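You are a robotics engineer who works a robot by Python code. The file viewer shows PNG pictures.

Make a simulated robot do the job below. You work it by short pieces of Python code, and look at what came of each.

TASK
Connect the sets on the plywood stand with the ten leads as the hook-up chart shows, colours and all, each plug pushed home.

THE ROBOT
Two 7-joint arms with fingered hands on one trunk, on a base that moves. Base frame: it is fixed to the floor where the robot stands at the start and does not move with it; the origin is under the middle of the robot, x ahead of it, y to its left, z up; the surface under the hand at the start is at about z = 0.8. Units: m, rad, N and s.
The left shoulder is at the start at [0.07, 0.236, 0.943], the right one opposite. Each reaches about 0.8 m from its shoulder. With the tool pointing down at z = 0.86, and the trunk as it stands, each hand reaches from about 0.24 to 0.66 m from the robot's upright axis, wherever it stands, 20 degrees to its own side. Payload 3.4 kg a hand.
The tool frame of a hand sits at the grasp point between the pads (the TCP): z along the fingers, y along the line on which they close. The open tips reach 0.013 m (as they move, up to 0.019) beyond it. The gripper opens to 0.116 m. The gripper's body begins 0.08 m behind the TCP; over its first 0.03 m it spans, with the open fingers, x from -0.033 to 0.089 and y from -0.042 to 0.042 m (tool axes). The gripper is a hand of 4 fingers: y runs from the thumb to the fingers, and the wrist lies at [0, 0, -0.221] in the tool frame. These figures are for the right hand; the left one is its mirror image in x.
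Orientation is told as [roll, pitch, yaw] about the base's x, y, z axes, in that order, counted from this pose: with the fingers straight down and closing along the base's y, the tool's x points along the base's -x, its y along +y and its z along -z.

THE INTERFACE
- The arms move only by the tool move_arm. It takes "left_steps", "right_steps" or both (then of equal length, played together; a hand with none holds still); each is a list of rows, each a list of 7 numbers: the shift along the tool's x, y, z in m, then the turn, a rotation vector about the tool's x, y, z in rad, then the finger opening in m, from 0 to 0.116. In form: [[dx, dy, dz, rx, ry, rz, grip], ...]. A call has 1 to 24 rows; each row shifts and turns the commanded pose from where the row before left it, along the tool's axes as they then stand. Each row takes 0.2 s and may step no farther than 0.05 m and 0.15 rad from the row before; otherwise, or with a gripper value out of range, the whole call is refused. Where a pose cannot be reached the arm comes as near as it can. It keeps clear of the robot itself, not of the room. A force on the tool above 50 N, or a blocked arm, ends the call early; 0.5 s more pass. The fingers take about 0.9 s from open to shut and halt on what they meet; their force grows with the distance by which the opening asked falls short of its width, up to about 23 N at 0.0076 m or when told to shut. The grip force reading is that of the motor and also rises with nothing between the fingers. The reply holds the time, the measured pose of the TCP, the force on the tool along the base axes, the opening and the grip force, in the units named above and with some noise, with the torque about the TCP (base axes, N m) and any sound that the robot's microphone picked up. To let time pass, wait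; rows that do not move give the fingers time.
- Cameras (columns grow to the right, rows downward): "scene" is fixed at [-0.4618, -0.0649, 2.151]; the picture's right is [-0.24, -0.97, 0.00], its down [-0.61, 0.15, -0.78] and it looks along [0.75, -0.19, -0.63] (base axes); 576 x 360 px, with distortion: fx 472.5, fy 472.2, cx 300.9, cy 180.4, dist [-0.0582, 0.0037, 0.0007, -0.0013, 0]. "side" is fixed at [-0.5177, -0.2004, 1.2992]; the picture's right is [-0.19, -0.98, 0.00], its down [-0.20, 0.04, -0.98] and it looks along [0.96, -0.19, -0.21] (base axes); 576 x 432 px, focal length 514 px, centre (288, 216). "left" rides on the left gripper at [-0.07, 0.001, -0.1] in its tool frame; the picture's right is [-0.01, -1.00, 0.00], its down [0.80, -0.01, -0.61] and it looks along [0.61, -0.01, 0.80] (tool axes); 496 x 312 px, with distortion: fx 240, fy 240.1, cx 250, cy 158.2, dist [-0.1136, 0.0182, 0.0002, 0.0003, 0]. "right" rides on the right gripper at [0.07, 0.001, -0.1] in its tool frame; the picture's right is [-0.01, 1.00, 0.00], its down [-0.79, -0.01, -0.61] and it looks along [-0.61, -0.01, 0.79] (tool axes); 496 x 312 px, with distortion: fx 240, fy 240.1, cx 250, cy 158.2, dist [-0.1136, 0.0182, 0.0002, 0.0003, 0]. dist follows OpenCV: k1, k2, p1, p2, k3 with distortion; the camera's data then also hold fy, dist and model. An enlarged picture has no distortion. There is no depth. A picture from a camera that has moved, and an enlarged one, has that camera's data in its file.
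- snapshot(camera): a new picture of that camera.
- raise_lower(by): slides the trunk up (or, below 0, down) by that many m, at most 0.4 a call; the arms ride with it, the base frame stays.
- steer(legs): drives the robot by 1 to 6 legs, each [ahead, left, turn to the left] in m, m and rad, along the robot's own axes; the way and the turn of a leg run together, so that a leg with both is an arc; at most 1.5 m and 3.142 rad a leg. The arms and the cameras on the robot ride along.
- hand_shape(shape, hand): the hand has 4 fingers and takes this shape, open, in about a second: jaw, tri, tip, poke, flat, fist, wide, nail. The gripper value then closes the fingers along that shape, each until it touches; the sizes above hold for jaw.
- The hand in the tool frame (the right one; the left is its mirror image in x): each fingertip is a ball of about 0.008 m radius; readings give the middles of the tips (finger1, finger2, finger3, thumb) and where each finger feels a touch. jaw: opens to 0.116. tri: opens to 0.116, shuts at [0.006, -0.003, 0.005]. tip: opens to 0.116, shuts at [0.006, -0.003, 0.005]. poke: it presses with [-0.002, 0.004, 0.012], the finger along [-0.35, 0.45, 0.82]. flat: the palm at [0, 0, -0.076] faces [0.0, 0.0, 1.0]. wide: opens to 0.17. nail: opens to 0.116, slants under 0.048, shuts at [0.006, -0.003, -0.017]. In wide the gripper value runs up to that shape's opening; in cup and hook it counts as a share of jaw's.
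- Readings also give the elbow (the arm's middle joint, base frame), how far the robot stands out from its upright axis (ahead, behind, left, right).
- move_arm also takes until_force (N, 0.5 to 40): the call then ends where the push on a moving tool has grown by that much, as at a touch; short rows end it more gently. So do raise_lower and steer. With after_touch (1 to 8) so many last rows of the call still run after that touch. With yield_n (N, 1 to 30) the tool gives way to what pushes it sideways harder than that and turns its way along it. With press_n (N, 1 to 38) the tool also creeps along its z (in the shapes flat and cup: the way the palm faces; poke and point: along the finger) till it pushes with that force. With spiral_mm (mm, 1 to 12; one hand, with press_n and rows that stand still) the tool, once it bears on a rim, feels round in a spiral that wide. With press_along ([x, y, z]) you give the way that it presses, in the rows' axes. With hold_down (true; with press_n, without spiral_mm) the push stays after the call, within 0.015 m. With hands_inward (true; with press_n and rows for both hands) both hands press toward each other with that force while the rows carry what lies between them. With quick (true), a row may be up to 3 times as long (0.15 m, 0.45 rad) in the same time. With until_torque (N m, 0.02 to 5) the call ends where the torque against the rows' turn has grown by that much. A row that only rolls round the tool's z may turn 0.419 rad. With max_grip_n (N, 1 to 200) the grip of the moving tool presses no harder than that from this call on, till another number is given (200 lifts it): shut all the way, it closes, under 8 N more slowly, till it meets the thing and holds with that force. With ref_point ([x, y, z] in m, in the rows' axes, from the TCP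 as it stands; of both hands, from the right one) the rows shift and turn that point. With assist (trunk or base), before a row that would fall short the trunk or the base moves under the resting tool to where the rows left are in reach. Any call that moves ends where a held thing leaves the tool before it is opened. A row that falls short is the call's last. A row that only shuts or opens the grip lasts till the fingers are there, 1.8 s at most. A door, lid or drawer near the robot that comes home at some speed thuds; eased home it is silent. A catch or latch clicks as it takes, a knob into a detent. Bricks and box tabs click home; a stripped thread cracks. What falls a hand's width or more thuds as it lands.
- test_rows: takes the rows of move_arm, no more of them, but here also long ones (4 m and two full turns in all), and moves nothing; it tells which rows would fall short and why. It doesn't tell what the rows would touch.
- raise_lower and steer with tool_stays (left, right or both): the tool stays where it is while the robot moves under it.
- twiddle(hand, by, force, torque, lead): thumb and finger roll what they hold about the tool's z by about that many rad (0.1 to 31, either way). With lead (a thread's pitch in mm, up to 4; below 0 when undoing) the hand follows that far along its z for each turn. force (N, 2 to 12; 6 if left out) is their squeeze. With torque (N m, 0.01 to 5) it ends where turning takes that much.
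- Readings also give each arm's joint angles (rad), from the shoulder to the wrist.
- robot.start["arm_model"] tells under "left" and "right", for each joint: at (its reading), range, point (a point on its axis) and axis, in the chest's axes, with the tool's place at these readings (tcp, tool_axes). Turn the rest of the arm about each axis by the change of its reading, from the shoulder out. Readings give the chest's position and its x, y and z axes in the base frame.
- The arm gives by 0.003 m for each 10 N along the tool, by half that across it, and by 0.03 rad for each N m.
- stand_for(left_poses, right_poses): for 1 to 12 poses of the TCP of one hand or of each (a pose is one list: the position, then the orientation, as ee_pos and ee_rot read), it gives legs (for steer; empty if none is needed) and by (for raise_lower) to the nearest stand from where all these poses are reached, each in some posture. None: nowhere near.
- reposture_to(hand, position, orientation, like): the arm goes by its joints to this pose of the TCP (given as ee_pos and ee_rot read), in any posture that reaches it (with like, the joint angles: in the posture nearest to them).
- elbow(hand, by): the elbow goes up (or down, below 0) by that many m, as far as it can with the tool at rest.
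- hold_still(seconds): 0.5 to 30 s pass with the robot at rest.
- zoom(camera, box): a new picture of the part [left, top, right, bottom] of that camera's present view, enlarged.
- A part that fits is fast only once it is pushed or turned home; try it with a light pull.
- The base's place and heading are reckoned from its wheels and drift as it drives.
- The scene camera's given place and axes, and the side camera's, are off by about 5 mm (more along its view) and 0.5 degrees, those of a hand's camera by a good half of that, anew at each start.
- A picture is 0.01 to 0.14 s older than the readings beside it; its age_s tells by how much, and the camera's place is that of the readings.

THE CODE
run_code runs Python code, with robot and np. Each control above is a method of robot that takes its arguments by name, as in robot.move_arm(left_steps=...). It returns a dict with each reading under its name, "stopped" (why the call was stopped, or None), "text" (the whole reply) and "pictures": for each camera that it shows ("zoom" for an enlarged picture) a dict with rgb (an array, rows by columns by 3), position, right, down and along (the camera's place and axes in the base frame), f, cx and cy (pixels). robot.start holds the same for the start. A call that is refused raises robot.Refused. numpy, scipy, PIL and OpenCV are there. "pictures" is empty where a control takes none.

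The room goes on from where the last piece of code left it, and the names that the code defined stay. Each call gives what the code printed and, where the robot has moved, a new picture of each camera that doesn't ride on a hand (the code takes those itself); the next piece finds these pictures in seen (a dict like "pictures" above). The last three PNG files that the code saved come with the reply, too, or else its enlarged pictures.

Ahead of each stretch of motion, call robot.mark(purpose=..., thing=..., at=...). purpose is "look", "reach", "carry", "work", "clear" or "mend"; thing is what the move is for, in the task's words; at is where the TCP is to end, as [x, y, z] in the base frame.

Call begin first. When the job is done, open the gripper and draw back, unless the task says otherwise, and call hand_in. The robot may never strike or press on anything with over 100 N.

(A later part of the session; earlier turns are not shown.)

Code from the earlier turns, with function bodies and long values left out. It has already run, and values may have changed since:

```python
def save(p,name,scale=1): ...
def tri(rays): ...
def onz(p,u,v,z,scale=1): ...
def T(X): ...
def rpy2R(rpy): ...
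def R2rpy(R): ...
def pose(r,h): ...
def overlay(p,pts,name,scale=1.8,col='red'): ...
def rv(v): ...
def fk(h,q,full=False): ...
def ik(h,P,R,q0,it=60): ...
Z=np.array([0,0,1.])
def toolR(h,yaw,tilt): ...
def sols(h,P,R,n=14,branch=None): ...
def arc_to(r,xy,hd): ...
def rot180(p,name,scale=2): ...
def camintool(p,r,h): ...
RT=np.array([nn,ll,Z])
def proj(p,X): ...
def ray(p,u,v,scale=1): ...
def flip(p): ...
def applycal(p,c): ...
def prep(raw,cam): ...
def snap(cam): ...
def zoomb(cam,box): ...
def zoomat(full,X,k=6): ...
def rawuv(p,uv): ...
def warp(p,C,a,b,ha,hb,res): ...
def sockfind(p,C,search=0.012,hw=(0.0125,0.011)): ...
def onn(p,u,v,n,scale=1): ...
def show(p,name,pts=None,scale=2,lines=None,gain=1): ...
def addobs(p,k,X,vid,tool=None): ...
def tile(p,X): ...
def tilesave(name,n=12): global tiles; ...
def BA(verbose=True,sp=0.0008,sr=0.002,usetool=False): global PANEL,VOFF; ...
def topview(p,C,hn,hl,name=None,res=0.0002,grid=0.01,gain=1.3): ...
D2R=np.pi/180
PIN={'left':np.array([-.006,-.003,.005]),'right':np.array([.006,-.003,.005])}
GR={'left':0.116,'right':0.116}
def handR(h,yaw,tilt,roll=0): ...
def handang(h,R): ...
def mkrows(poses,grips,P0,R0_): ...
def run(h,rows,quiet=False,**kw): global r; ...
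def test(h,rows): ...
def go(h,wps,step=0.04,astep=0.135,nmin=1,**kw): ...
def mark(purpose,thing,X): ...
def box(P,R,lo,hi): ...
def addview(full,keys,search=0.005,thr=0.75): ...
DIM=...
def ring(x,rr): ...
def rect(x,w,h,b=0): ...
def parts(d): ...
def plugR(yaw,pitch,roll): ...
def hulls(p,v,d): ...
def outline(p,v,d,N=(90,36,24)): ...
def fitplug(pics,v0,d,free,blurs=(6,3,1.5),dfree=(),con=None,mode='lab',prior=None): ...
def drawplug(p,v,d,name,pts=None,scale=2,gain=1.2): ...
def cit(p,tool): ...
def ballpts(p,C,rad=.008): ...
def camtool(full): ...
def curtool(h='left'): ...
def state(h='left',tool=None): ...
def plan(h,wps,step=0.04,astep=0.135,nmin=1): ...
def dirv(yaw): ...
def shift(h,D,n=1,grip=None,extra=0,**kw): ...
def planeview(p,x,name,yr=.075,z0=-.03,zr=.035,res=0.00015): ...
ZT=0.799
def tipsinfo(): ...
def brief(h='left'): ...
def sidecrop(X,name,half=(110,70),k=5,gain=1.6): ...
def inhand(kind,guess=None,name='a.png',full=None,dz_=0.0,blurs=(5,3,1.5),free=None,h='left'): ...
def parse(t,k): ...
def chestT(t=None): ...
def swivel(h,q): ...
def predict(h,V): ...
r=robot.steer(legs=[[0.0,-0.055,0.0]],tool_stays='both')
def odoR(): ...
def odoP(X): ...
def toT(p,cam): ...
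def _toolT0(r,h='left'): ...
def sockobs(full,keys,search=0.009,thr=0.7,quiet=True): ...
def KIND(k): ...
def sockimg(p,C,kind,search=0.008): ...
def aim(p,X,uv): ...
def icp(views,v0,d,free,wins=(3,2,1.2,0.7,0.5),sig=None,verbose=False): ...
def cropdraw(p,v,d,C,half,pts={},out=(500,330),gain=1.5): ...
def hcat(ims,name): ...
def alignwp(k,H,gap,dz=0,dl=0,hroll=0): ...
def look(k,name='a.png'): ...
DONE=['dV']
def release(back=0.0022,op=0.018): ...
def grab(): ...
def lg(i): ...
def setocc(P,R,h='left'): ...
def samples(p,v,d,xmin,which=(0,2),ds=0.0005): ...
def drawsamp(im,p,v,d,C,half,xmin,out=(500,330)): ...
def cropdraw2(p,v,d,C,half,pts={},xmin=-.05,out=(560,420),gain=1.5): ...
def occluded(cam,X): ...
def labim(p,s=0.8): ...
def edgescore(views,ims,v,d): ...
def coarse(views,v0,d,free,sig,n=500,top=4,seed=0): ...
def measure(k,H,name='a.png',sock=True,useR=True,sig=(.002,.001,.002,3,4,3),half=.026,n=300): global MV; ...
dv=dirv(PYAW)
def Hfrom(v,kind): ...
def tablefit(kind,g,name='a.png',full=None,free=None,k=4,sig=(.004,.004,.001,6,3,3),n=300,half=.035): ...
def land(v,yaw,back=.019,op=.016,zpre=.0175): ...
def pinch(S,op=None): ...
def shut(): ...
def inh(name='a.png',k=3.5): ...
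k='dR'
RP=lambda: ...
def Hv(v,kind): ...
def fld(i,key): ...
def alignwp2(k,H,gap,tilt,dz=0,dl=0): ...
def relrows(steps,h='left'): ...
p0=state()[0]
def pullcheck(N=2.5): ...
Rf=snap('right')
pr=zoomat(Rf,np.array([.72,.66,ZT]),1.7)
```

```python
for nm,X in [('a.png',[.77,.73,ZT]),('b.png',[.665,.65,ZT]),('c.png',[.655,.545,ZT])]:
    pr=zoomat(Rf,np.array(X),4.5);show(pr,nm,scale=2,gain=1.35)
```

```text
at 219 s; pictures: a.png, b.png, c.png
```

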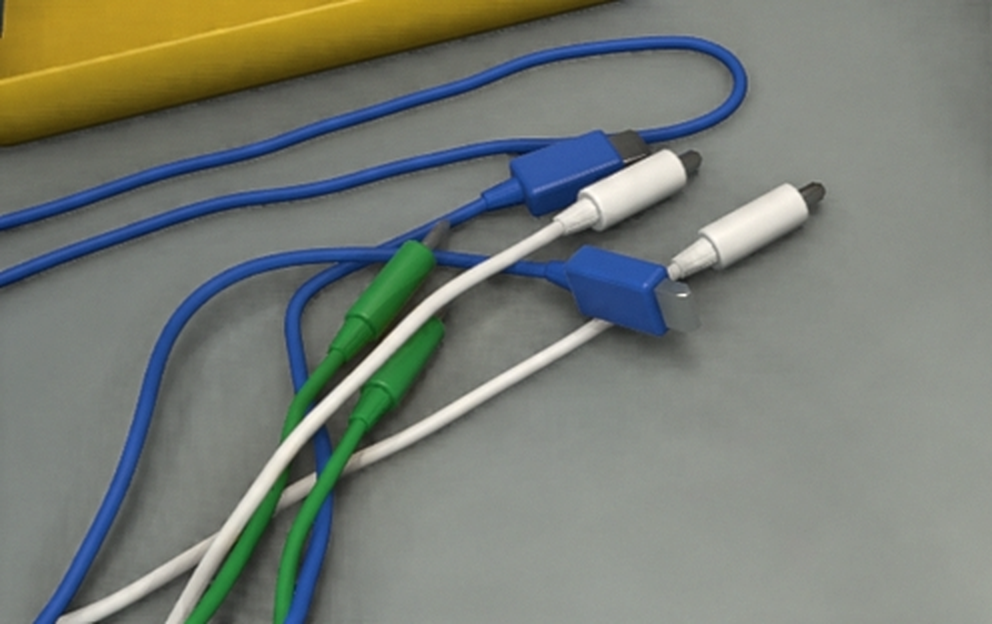

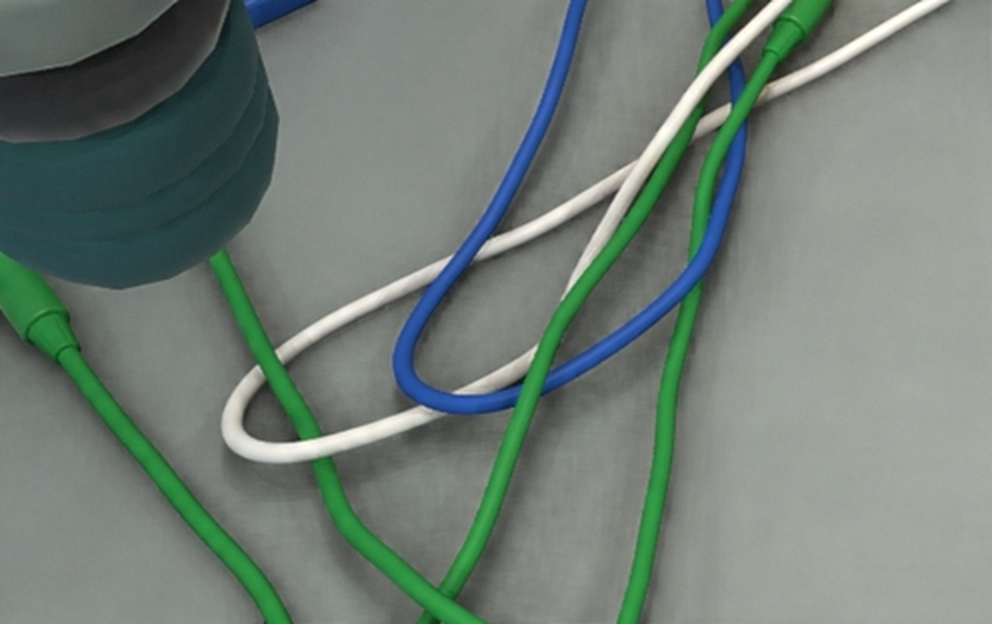

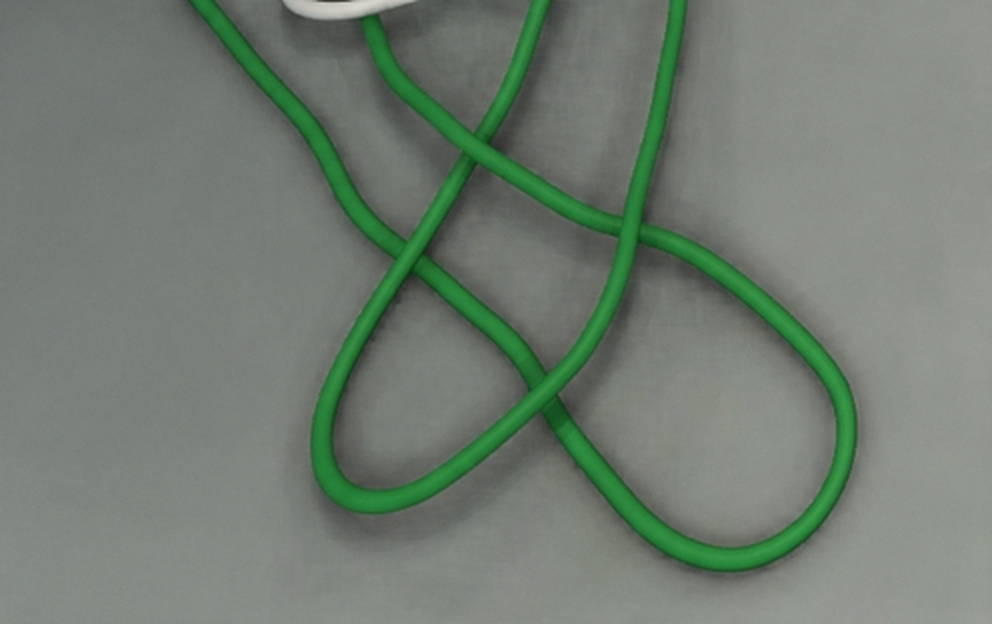

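```python
wps=[[.878,1.022,.872,2,4,0,.02],[.83,.92,.895,10,0,0,.017],[.785,.745,.865,20,0,0,.015]]
rows,V=plan('left',wps,step=.035);print(len(rows),test('left',rows)[:60])
mark('reach','white lead, first plug',[.785,.74,.815])
go('left',wps,step=.035)
Lf=snap('left');show(Lf,'a.png',scale=2,gain=1.2)
Rf=snap('right');pr=zoomat(Rf,np.array([.785,.735,.81]),6);show(pr,'b.png',scale=2,gain=1.3)
Df=snap('side');sidecrop(np.array([.785,.735,.81]),'c.png',half=(130,70),k=4,gain=1.3)
```

```text
11 every row is in reach
left fingertips at the last pose, as n
t221.6 [0.7849 0.7461 0.862 ] [19.9 -0.1  0.2] F [0.5 0.5 0.7] mean  gap 0.0148 gf 0.1 elb [0.63 1.   1.16] stop:  []
at 222 s; pictures: scene, side, a.png, b.png, c.png
```

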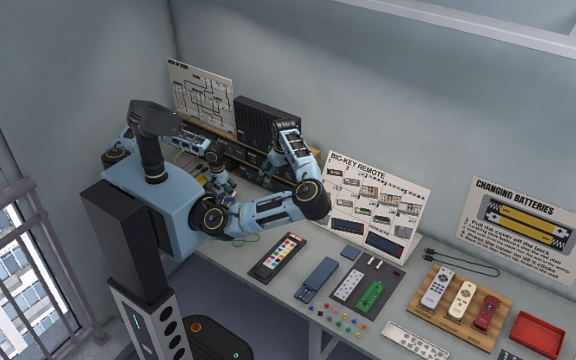

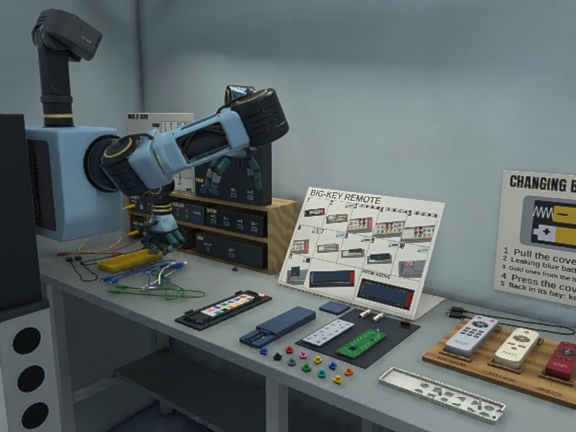

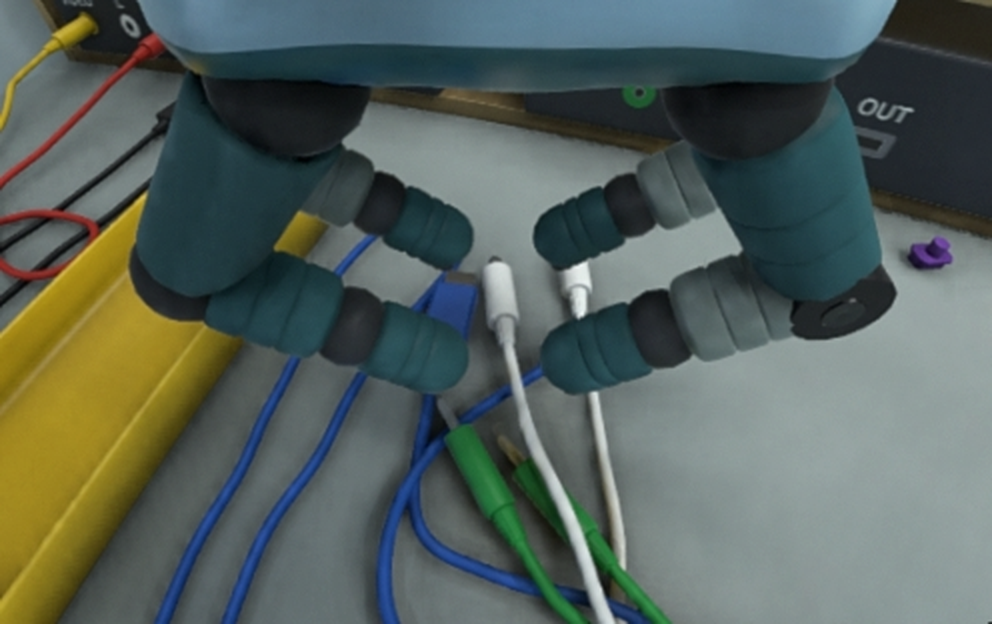

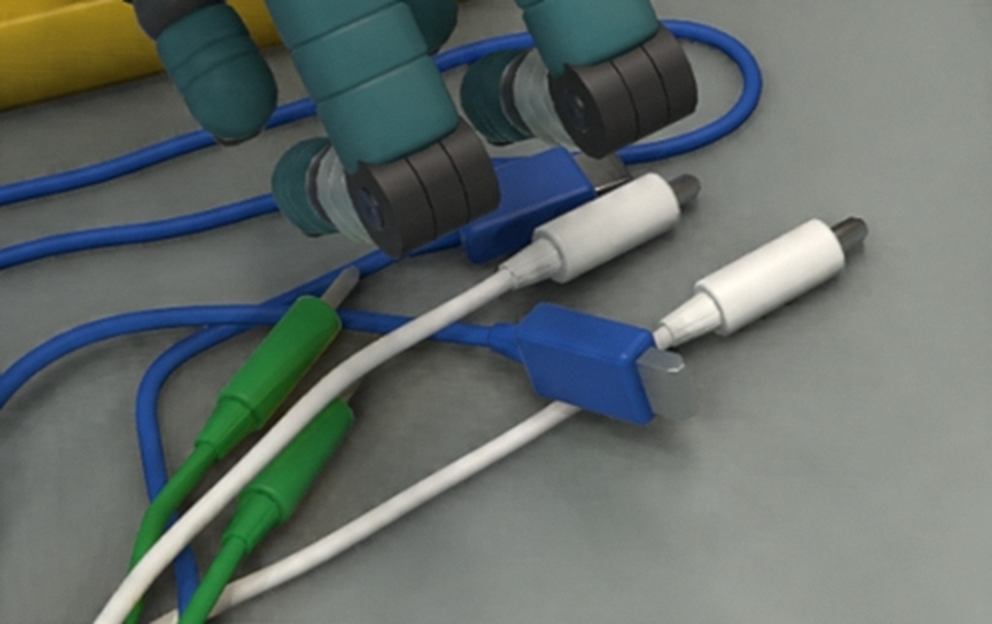

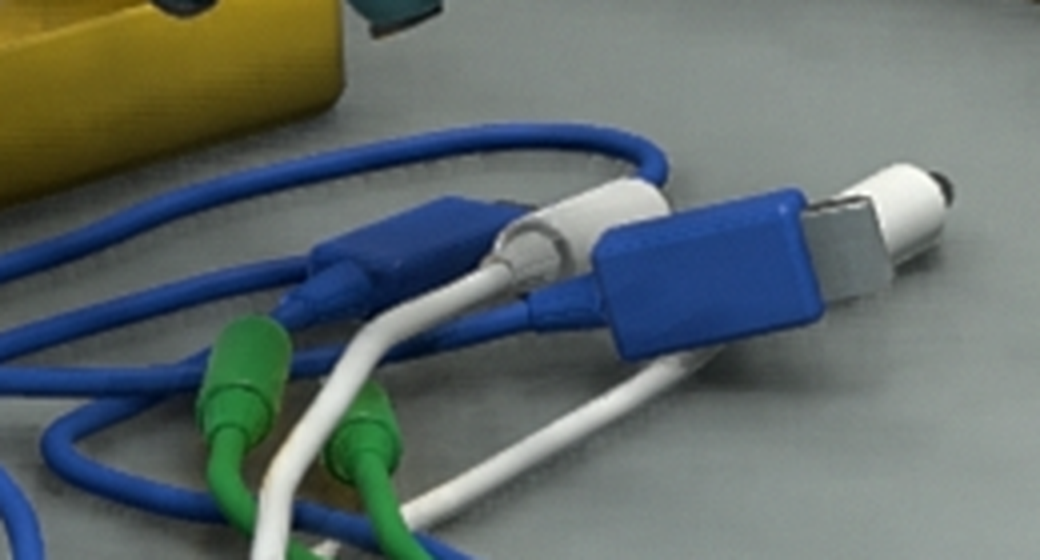

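```python
def fit2(kind,g,name='a.png',Lf=None,Rf=None,sig=(.004,.004,.003,6,6,8),n=400,half=.035,kl=4,kr=6,free=None):
    Lf=Lf or snap('left');Rf=Rf or snap('right');d=DIM[kind];g=np.array(g,float);setocc(*curtool())
    C=g[:3]-0.013*plugR(*g[3:6])[:,0];pl=zoomat(Lf,C,kl);pr=zoomat(Rf,C,kr)
    v,rms,sc=coarse([(pl,-.05,.2),(pr,-.05,.25)],g,d,free or ([0,1,2,3,4] if 'r' in d else [0,1,2,3,4,5]),sig,n=n);print(kind,np.round(v,4),rms,round(sc,2))
    if name: hcat([cropdraw2(pl,v,d,C,half),cropdraw2(pr,v,d,C,half)],name)
    return v
g=tri([ray(Lf,497,265,2),ray(pr,668,193,2)]);print(g)
vW=fit2('rca',[*g[0],24,0,0],Lf=Lf,Rf=Rf)
for nm,a_,b_ in [('cord kink',(527,422),(350,368)),('sleeve end',(509,346),(508,275)),('GB1 front',(460,435),(325,305)),('GB1 sleeve end',(512,530),(207,447))]:
    print(nm,tri([ray(Lf,*a_,2),ray(pr,*b_,2)]))
```

```text
(array([0.8235, 0.7626, 0.8051]), [0.0008017080437200279, 0.0008017080437200607])
rca [ 0.8185  0.7607  0.805  25.5677 -5.4981  0.    ] [(140, 0.11, 0.1), (71, 0.05, 0.05)] 1.23
cord kink (array([0.7567, 0.7283, 0.8129]), [0.0016344102024656057, 0.0016344102024654968])
sleeve end (array([0.787 , 0.7448, 0.8087]), [0.0017538316668223204, 0.001753831666822145])
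GB1 front (array([0.7517, 0.7484, 0.8081]), [0.002471371560020875, 0.0024713715600210547])
GB1 sleeve end (array([0.7281, 0.723 , 0.8058]), [0.0005491073618529786, 0.0005491073618529708])
at 222 s; pictures: a.png
```

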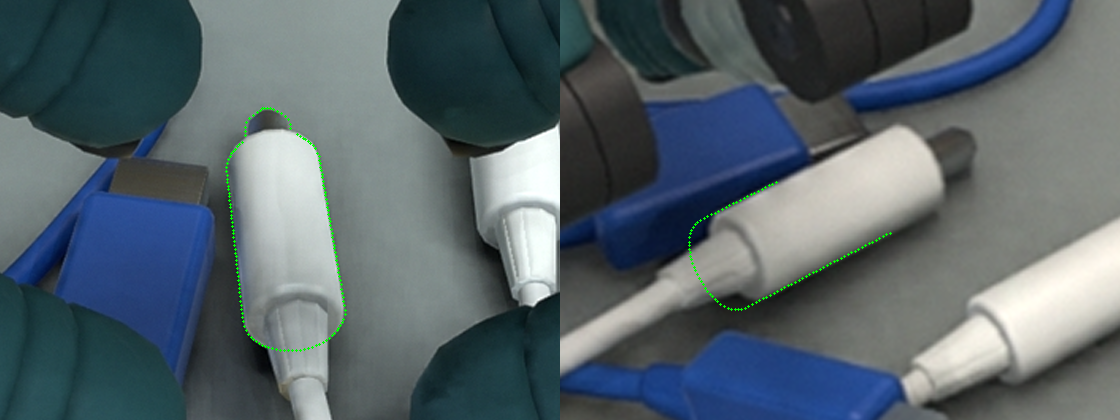

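```python
Rf=snap('right');pr=zoomat(Rf,np.array([.78,1.03,ZT]),3);show(pr,'a.png',scale=2,gain=1.3)
pr2=zoomat(Rf,np.array([.635,.63,ZT]),6);show(pr2,'b.png',scale=2,gain=1.3)
Df=snap('side');dz=sidecrop(np.array([.635,.63,.805]),'c.png',half=(130,70),k=4,gain=1.3)
print(chestT(), [l for l in r['text'].split('\n') if l.startswith(('stands','robot'))])
```

```text
(array([0.3487, 0.5941, 1.1828]), array([[ 0.9998, -0.0193,  0.0026],
       [ 0.0193,  0.9998, -0.0001],
       [-0.0026,  0.0001,  1.    ]])) ['robot x, y, heading: [0.6767, 0.1246, -0.845]', 'stands out: [0.501, 0.263, 0.467, 0.52]']
at 222 s; pictures: a.png, b.png, c.png
```

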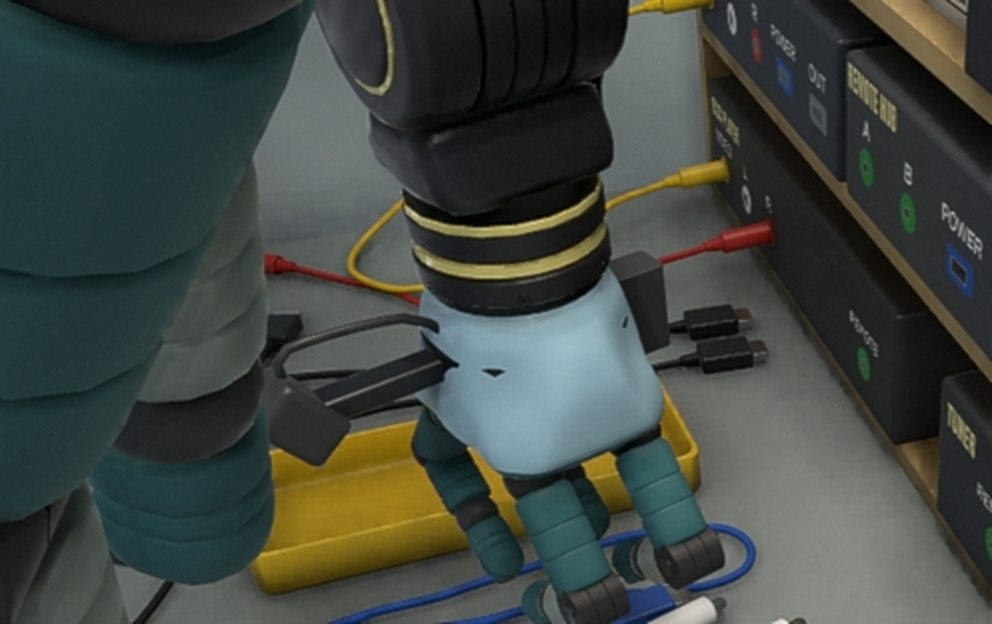

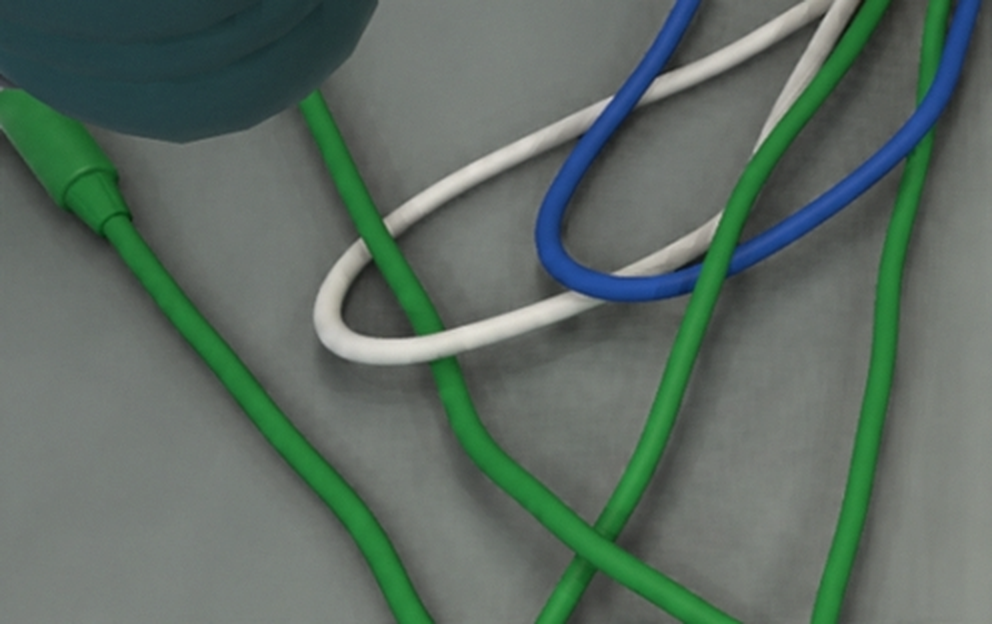

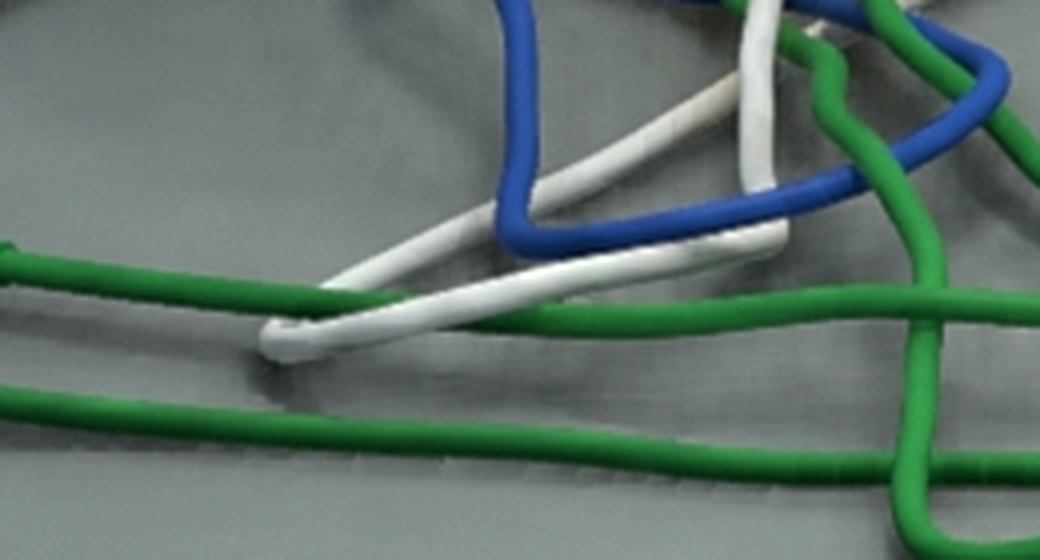

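```python
G=onz(pr2,445,343,.805,2);G2=onz(pr2,560,309,.806,2);print(G,G2,np.degrees(np.arctan2(*(G2-G)[[1,0]])))
def rearwp(X,yaw,tilt,g):
    R=handR('left',yaw,tilt,0);return [*(np.array(X)+R@np.array([.038,0,0])),yaw,tilt,0,g]
wps=[[.73,.69,.885,10,10,0,.013],rearwp(G+[0,0,.035],3,22,.011)]
rows,V=plan('left',wps,step=.03);print(len(rows),test('left',rows)[:200])
w2=wps+[rearwp(G+[0,0,.006],3,22,.011),rearwp(G+[-.01,.01,.12],3,15,.011),rearwp(G+[-.02,.06,.25],3,5,.011),rearwp(G+[-.02,.14,.36],3,0,.011)]
rows,V=plan('left',w2,step=.045);print(len(rows),test('left',rows)[:400]);print(np.round(predict('left',V)[::2],2))
```

```text
[0.6256 0.6211 0.805 ] [0.6436 0.6208 0.806 ] -0.860872338950652
7 every row is in reach
left fingertips at the last pose, as now bent (base frame): [[0.869, -0.079, 0.843], [0.893, -0.104, 0.858], [0.916, -0.083, 0.857], [0.892, -0.057, 0.843]]
15 every row is in reach
left fingertips at the last pose, as now bent (base frame): [[0.962, 0.028, 1.168], [0.988, 0.0, 1.169], [1.011, 0.022, 1.168], [0.984, 0.049, 1.168]]
[[ 0.63  0.99  1.16  0.    1.49  0.71 -1.83  1.97  1.35 -1.31  0.01]
 [ 0.65  0.96  1.16  0.    1.51  0.55 -1.89  2.22  1.08 -1.39  0.3 ]
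 [ 0.67  0.89  1.12  0.    1.4   0.28 -2.03  2.23  0.78 -1.5   0.58]
 [ 0.67  0.9   1.15  0.    1.47  0.34 -1.91  2.32  0.96 -1.52  0.52]
 [ 0.67  0.93  1.19  0.    1.59  0.46 -1.65  2.41  1.34 -1.59  0.42]
 [ 0.64  0.97  1.22  0.    1.69  0.63 -1.41  2.43  1.72 -1.68  0.27]
 [ 0.61  1.01  1.24  0.    1.79  0.8  -1.21  2.37  2.02 -1.81  0.11]
 [ 0.58  1.04  1.25  0.    1.84  0.92 -1.11  2.29  2.18 -1.94 -0.01]]
at 222 s; pictures: scene, side
```

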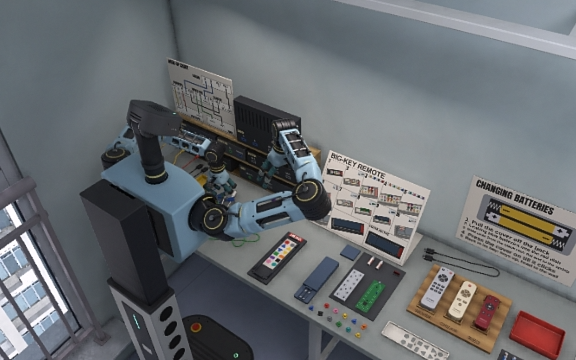

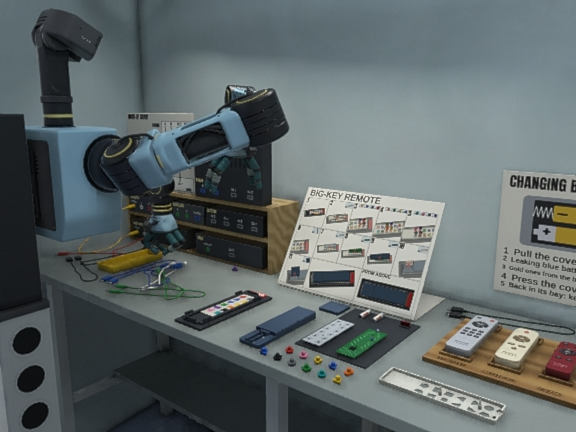

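```python
mark('reach','white lead, by its bend',rearwp(G+[0,0,.004],3,22,0))
go('left',wps,step=.03)
Lf=snap('left');pz=zoomat(Lf,G,3);show(pz,'a.png',scale=1.8,gain=1.3,pts={'G':G,'G2':G2})
print(RP())
```

```text
t224.2 [0.661  0.621  0.8583] [ 3.1 22.1 -0.1] F [-0.3 -0.3  0.4] mean  gap 0.0115 gf 0.1 elb [0.67 0.89 1.12] stop:  []
[0.6262 0.6191 0.8431]
at 224 s; pictures: scene, side, a.png
```

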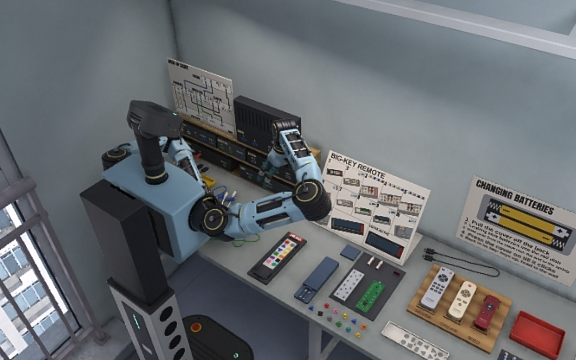

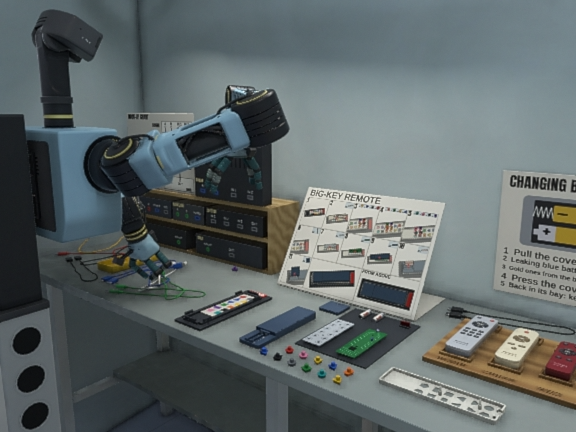

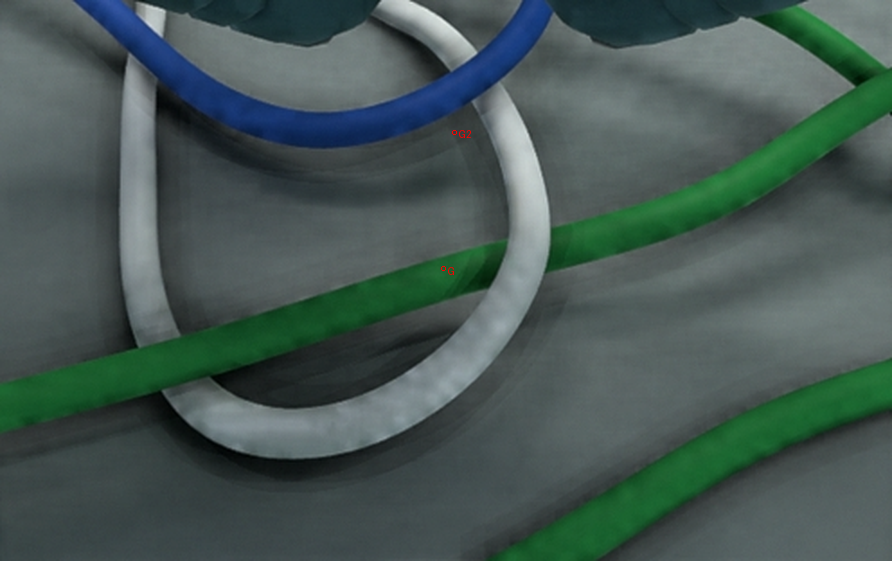

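```python
def curvetri(pa,uv,sa,pb,poly,sb):
    poly=np.array(poly,float);t=np.linspace(0,len(poly)-1,200);Q=np.c_[np.interp(t,np.arange(len(poly)),poly[:,0]),np.interp(t,np.arange(len(poly)),poly[:,1])]
    res=[tri([ray(pa,*uv,sa),ray(pb,*q,sb)]) for q in Q];i=int(np.argmin([x[1][0] for x in res]));return res[i]
poly=[(328,315),(345,342),(390,351),(445,343),(500,328),(560,309),(640,270),(705,235)]
for uv in [(480,338),(520,275),(529,225),(522,165),(497,105)]: print(uv,curvetri(pz,uv,1.8,pr2,poly,2))
print('blue',curvetri(pz,(470,85),1.8,pr2,[(552,215),(552,255),(590,282),(650,289),(700,279),(760,247)],2))
print('GA',curvetri(pz,(600,232),1.8,pr2,[(400,280),(440,345),(455,400),(475,445),(530,495)],2))
```

```text
(480, 338) (array([0.6127, 0.6184, 0.8135]), [0.0015421811140404619, 0.0015421811140400865])
(520, 275) (array([0.6148, 0.6149, 0.8189]), [0.0011058415123157655, 0.0011058415123159349])
(529, 225) (array([0.6164, 0.6135, 0.8223]), [4.824033281434191e-05, 4.824033281447019e-05])
(522, 165) (array([0.6304, 0.6137, 0.815 ]), [1.9153913841673938e-05, 1.9153913841930382e-05])
(497, 105) (array([0.6419, 0.6162, 0.812 ]), [4.153208496215557e-06, 4.153208496164132e-06])
blue (array([0.6489, 0.6203, 0.8094]), [0.0013038852785924107, 0.0013038852785925118])
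GA (array([0.629 , 0.6055, 0.8076]), [2.63515467092836e-05, 2.6351546709137697e-05])
at 224 s; pictures: none, as the robot has not moved
```

```python
G=np.array([.6245,.6135,.8125])
go('left',[rearwp(G+[0,0,.014],1,22,.011),rearwp(G,1,22,.011)],step=.008,astep=.05,max_grip_n=12)
print(RP())
Lf=snap('left');pz=zoomat(Lf,RP(),3);show(pz,'a.png',scale=1.5,gain=1.4)
Df=snap('side');sidecrop(RP(),'b.png',half=(100,60),k=4,gain=1.4)
```

```text
t225.8 [0.6587 0.6145 0.8258] [ 1.  22.   0.1] F [-0.4 -0.5  0.1] mean  gap 0.0115 gf 0.1 elb [0.67 0.89 1.11] stop:  []
[0.6239 0.6139 0.8107]
at 226 s; pictures: scene, side, a.png, b.png
```

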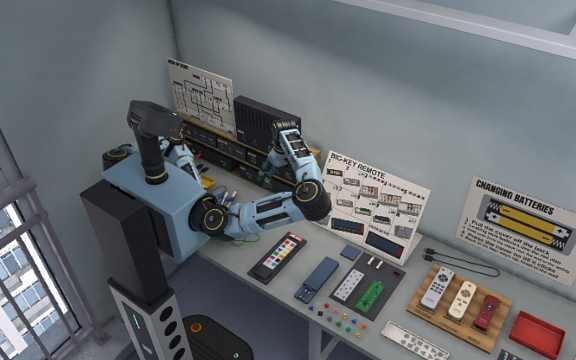

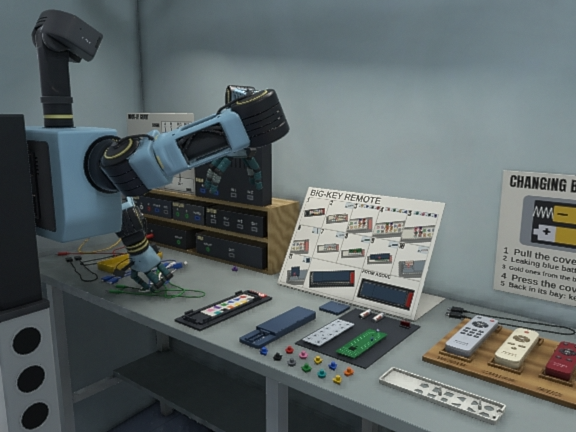

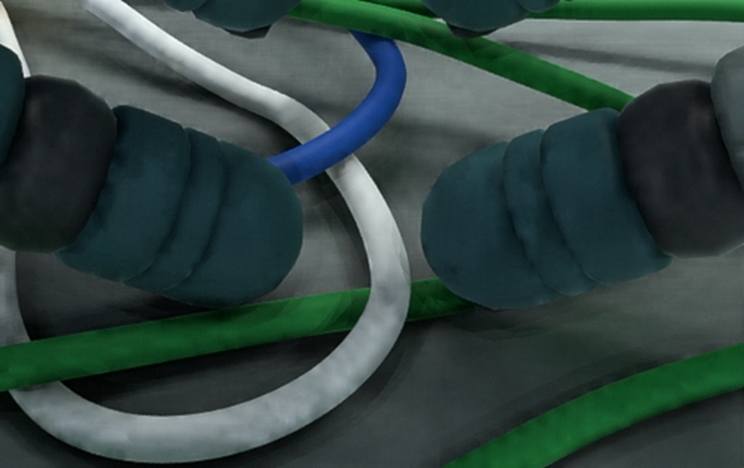

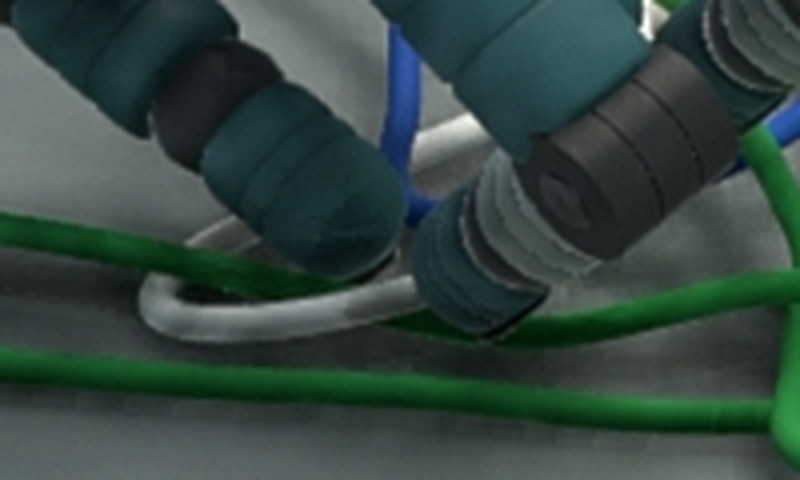

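```python
shift('left',[0,0,0],n=1,grip=0.0,max_grip_n=12,extra=3);tipsinfo()
mark('carry','white lead, out from under the pile',[.62,.76,1.16])
shift('left',[-.004,0,.024],n=3);tipsinfo()
Lf=snap('left');show(Lf,'a.png',scale=1.8,gain=1.3)
Df=snap('side');sidecrop(RP(),'b.png',half=(160,100),k=3,gain=1.4)
```

```text
t227.3 [0.6586 0.6151 0.8257] [ 1.  21.9  0.1] F [ 0.8 -0.2  1.1] mean [ 0.5 -0.6  1.5] gap 0.0 gf 12.0 elb [0.67 0.89 1.11] stop:  []
   tips [[-0.0192, 0.0076, -0.0176], [0.0193, 0.0051, -0.017], [0.0192, -0.0046, -0.0167], [-0.0195, -0.0047, -0.0173]] touch None
t228.6 [0.6576 0.6166 0.8496] [ 1.  22.   0.1] F [ 0.4  0.  -0.6] mean  gap 0.0 gf 11.8 elb [0.67 0.89 1.12] stop:  []
   tips [[-0.0192, 0.0076, -0.0176], [0.0193, 0.0051, -0.017], [0.0192, -0.0046, -0.0167], [-0.0193, -0.0041, -0.016]] touch None
at 229 s; pictures: scene, side, a.png, b.png
```

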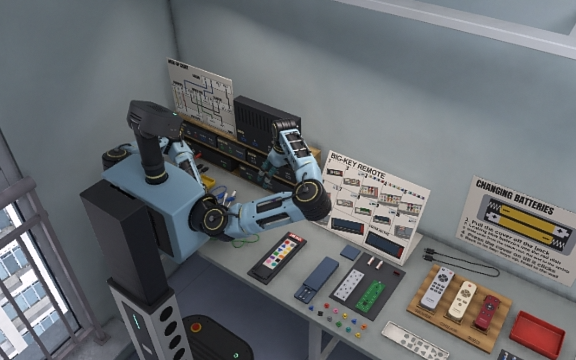

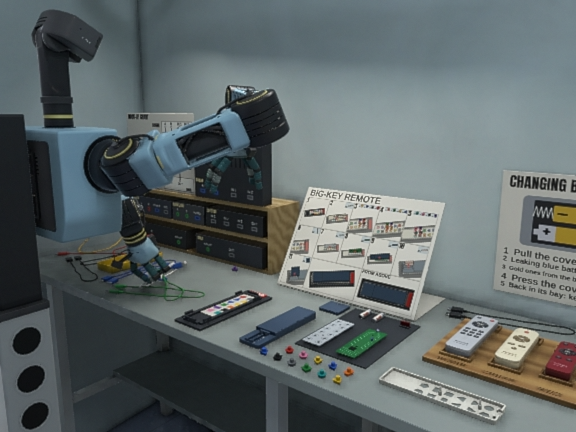

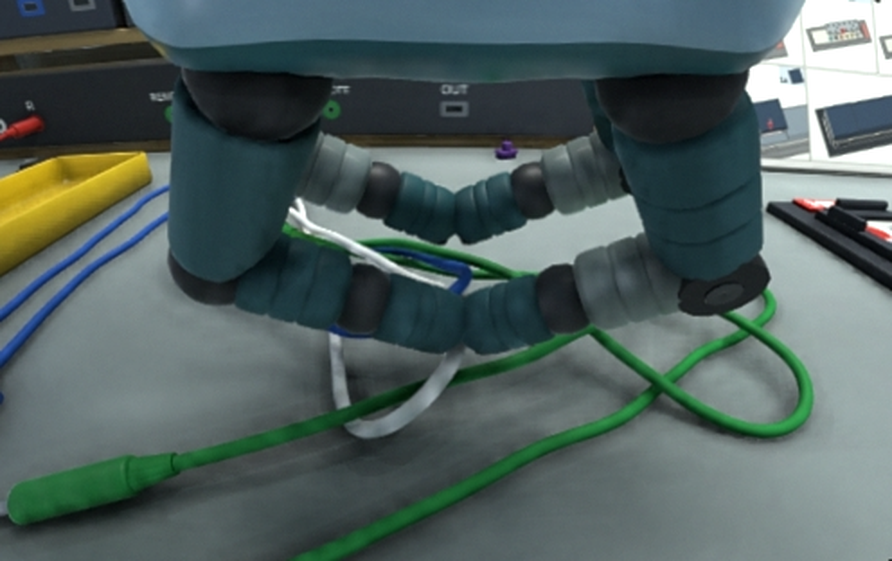

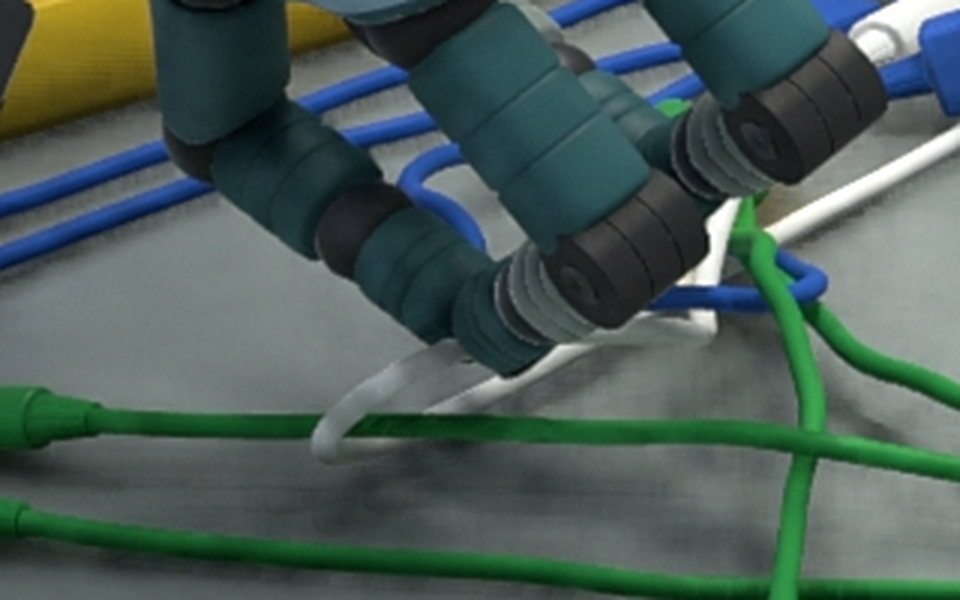

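```python
def pileview(C=(.68,.64,.85),k=4):
    global Df
    Df=snap('side');dz=zoomat(Df,np.array(C),k);show(dz,'a.png',scale=1.7,gain=1.4)
    Rf=snap('right');show(Rf,'b.png',scale=2,gain=1.3)
go('left',[rearwp([.60,.622,.925],1,20,0)],step=.015)
pileview(k=5)
```

```text
t230.8 [0.6342 0.6218 0.9364] [ 0.9 19.9  0. ] F [ 0.1  1.  -0.2] mean  gap 0.0 gf 12.5 elb [0.68 0.9  1.16] stop:  []
at 231 s; pictures: scene, side, a.png, b.png
```

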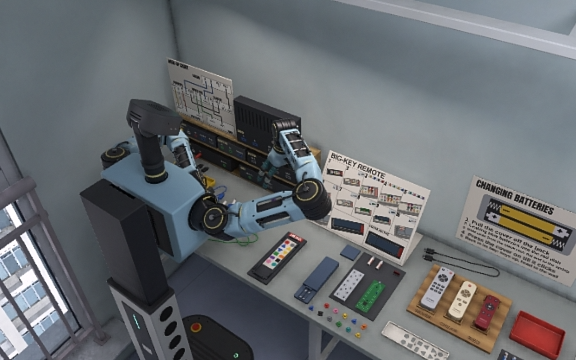

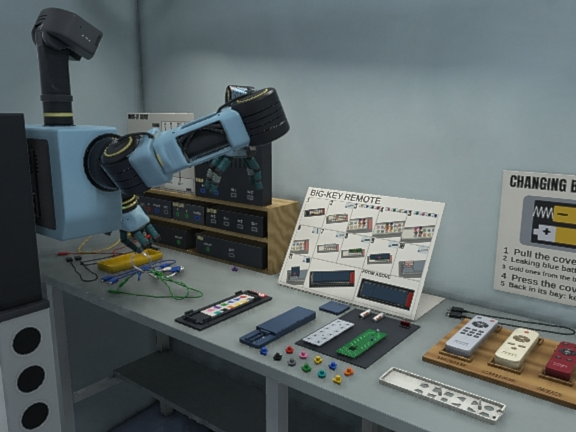

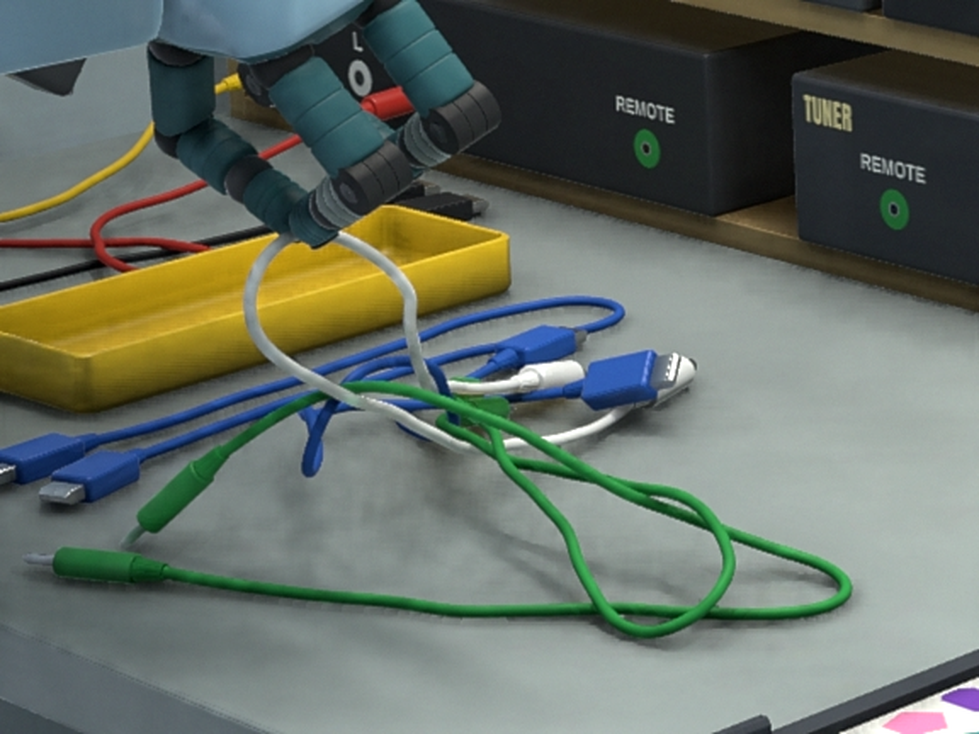

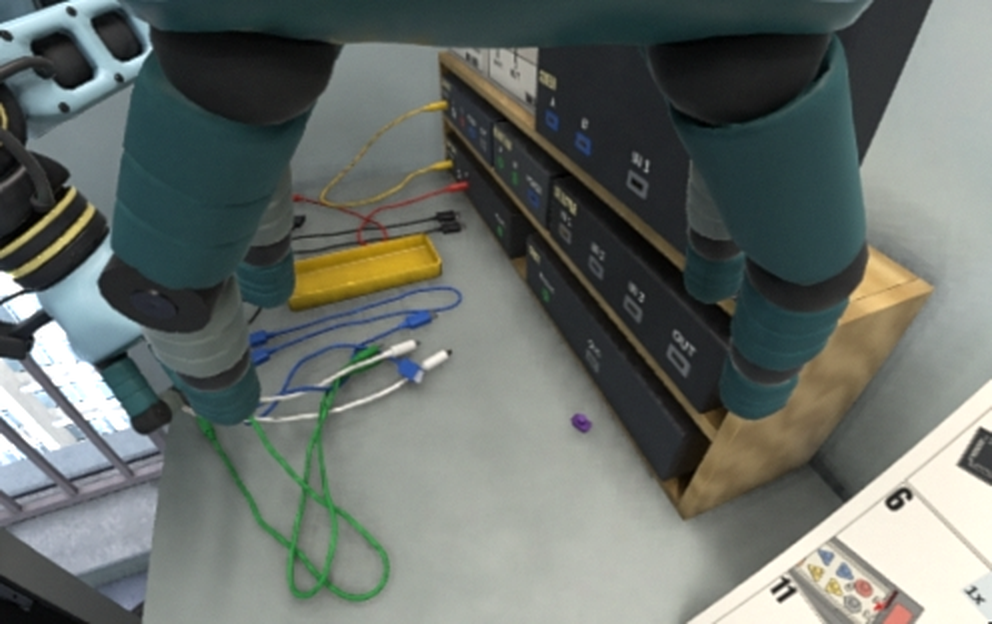

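```python
go('left',[rearwp([.595,.64,1.03],1,10,0)],step=.015)
pileview((.66,.64,.89),k=4)
```

```text
t233.3 [0.6303 0.6395 1.0379] [ 0.7 10.1 -0.2] F [ 0.1  0.6 -1.8] mean  gap 0.0 gf 11.5 elb [0.67 0.93 1.21] stop:  []
at 234 s; pictures: scene, side, a.png, b.png
```

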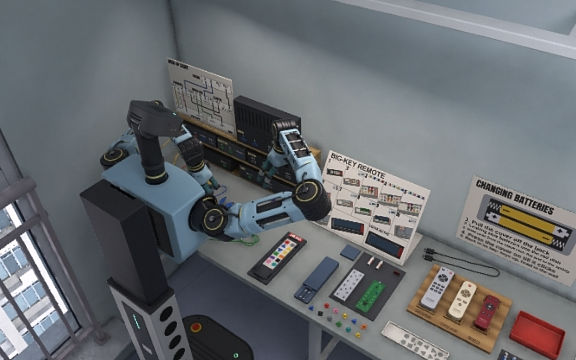

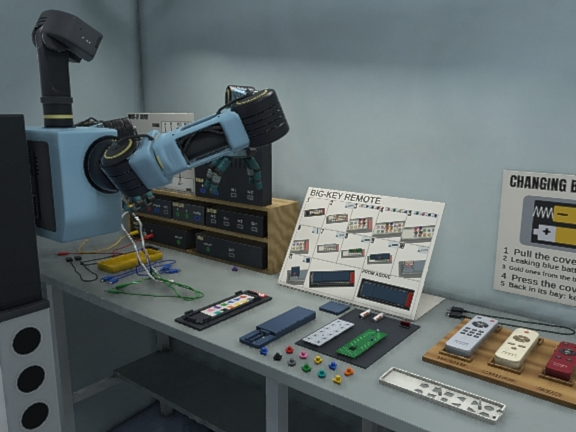

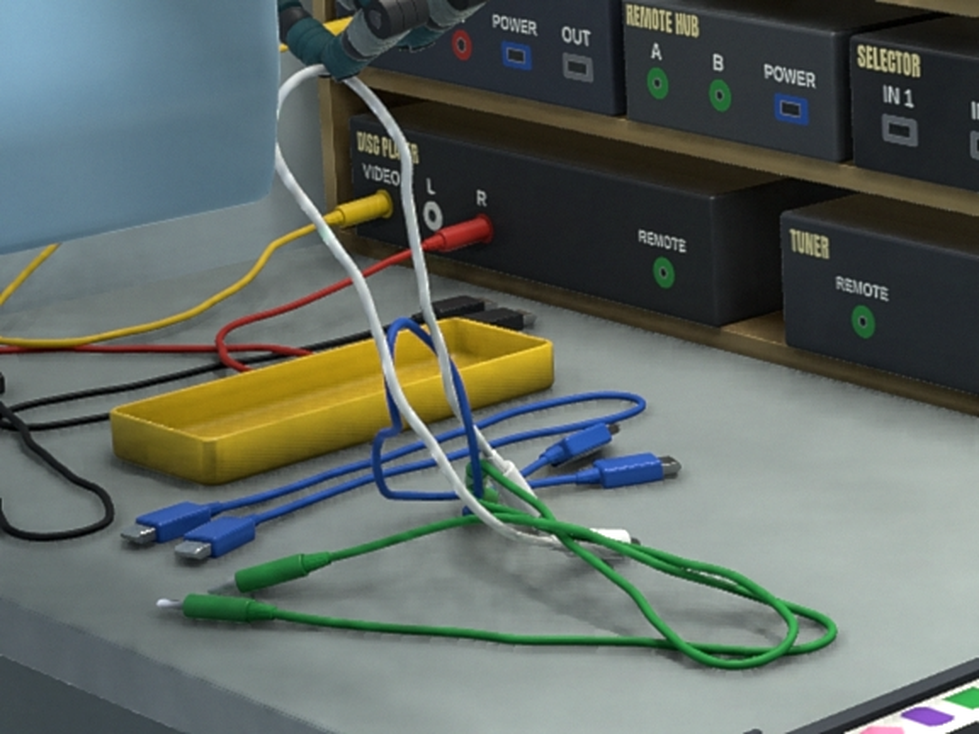

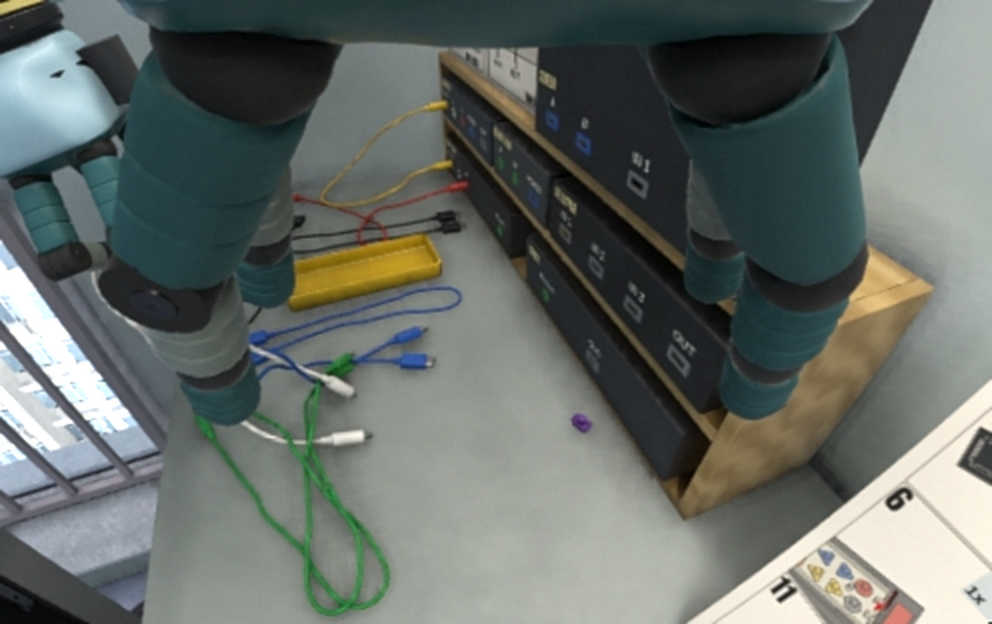

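```python
go('left',[rearwp([.60,.665,1.16],1,4,0)],step=.015)
pileview((.66,.64,.92),k=3.5)
```

```text
t236.1 [0.6394 0.6665 1.1625] [1.4 4.  0.1] F [0.4 0.5 0.4] mean  gap 0.0 gf 12.3 elb [0.62 0.96 1.29] stop:  []
at 238 s; pictures: scene, side, a.png, b.png
```

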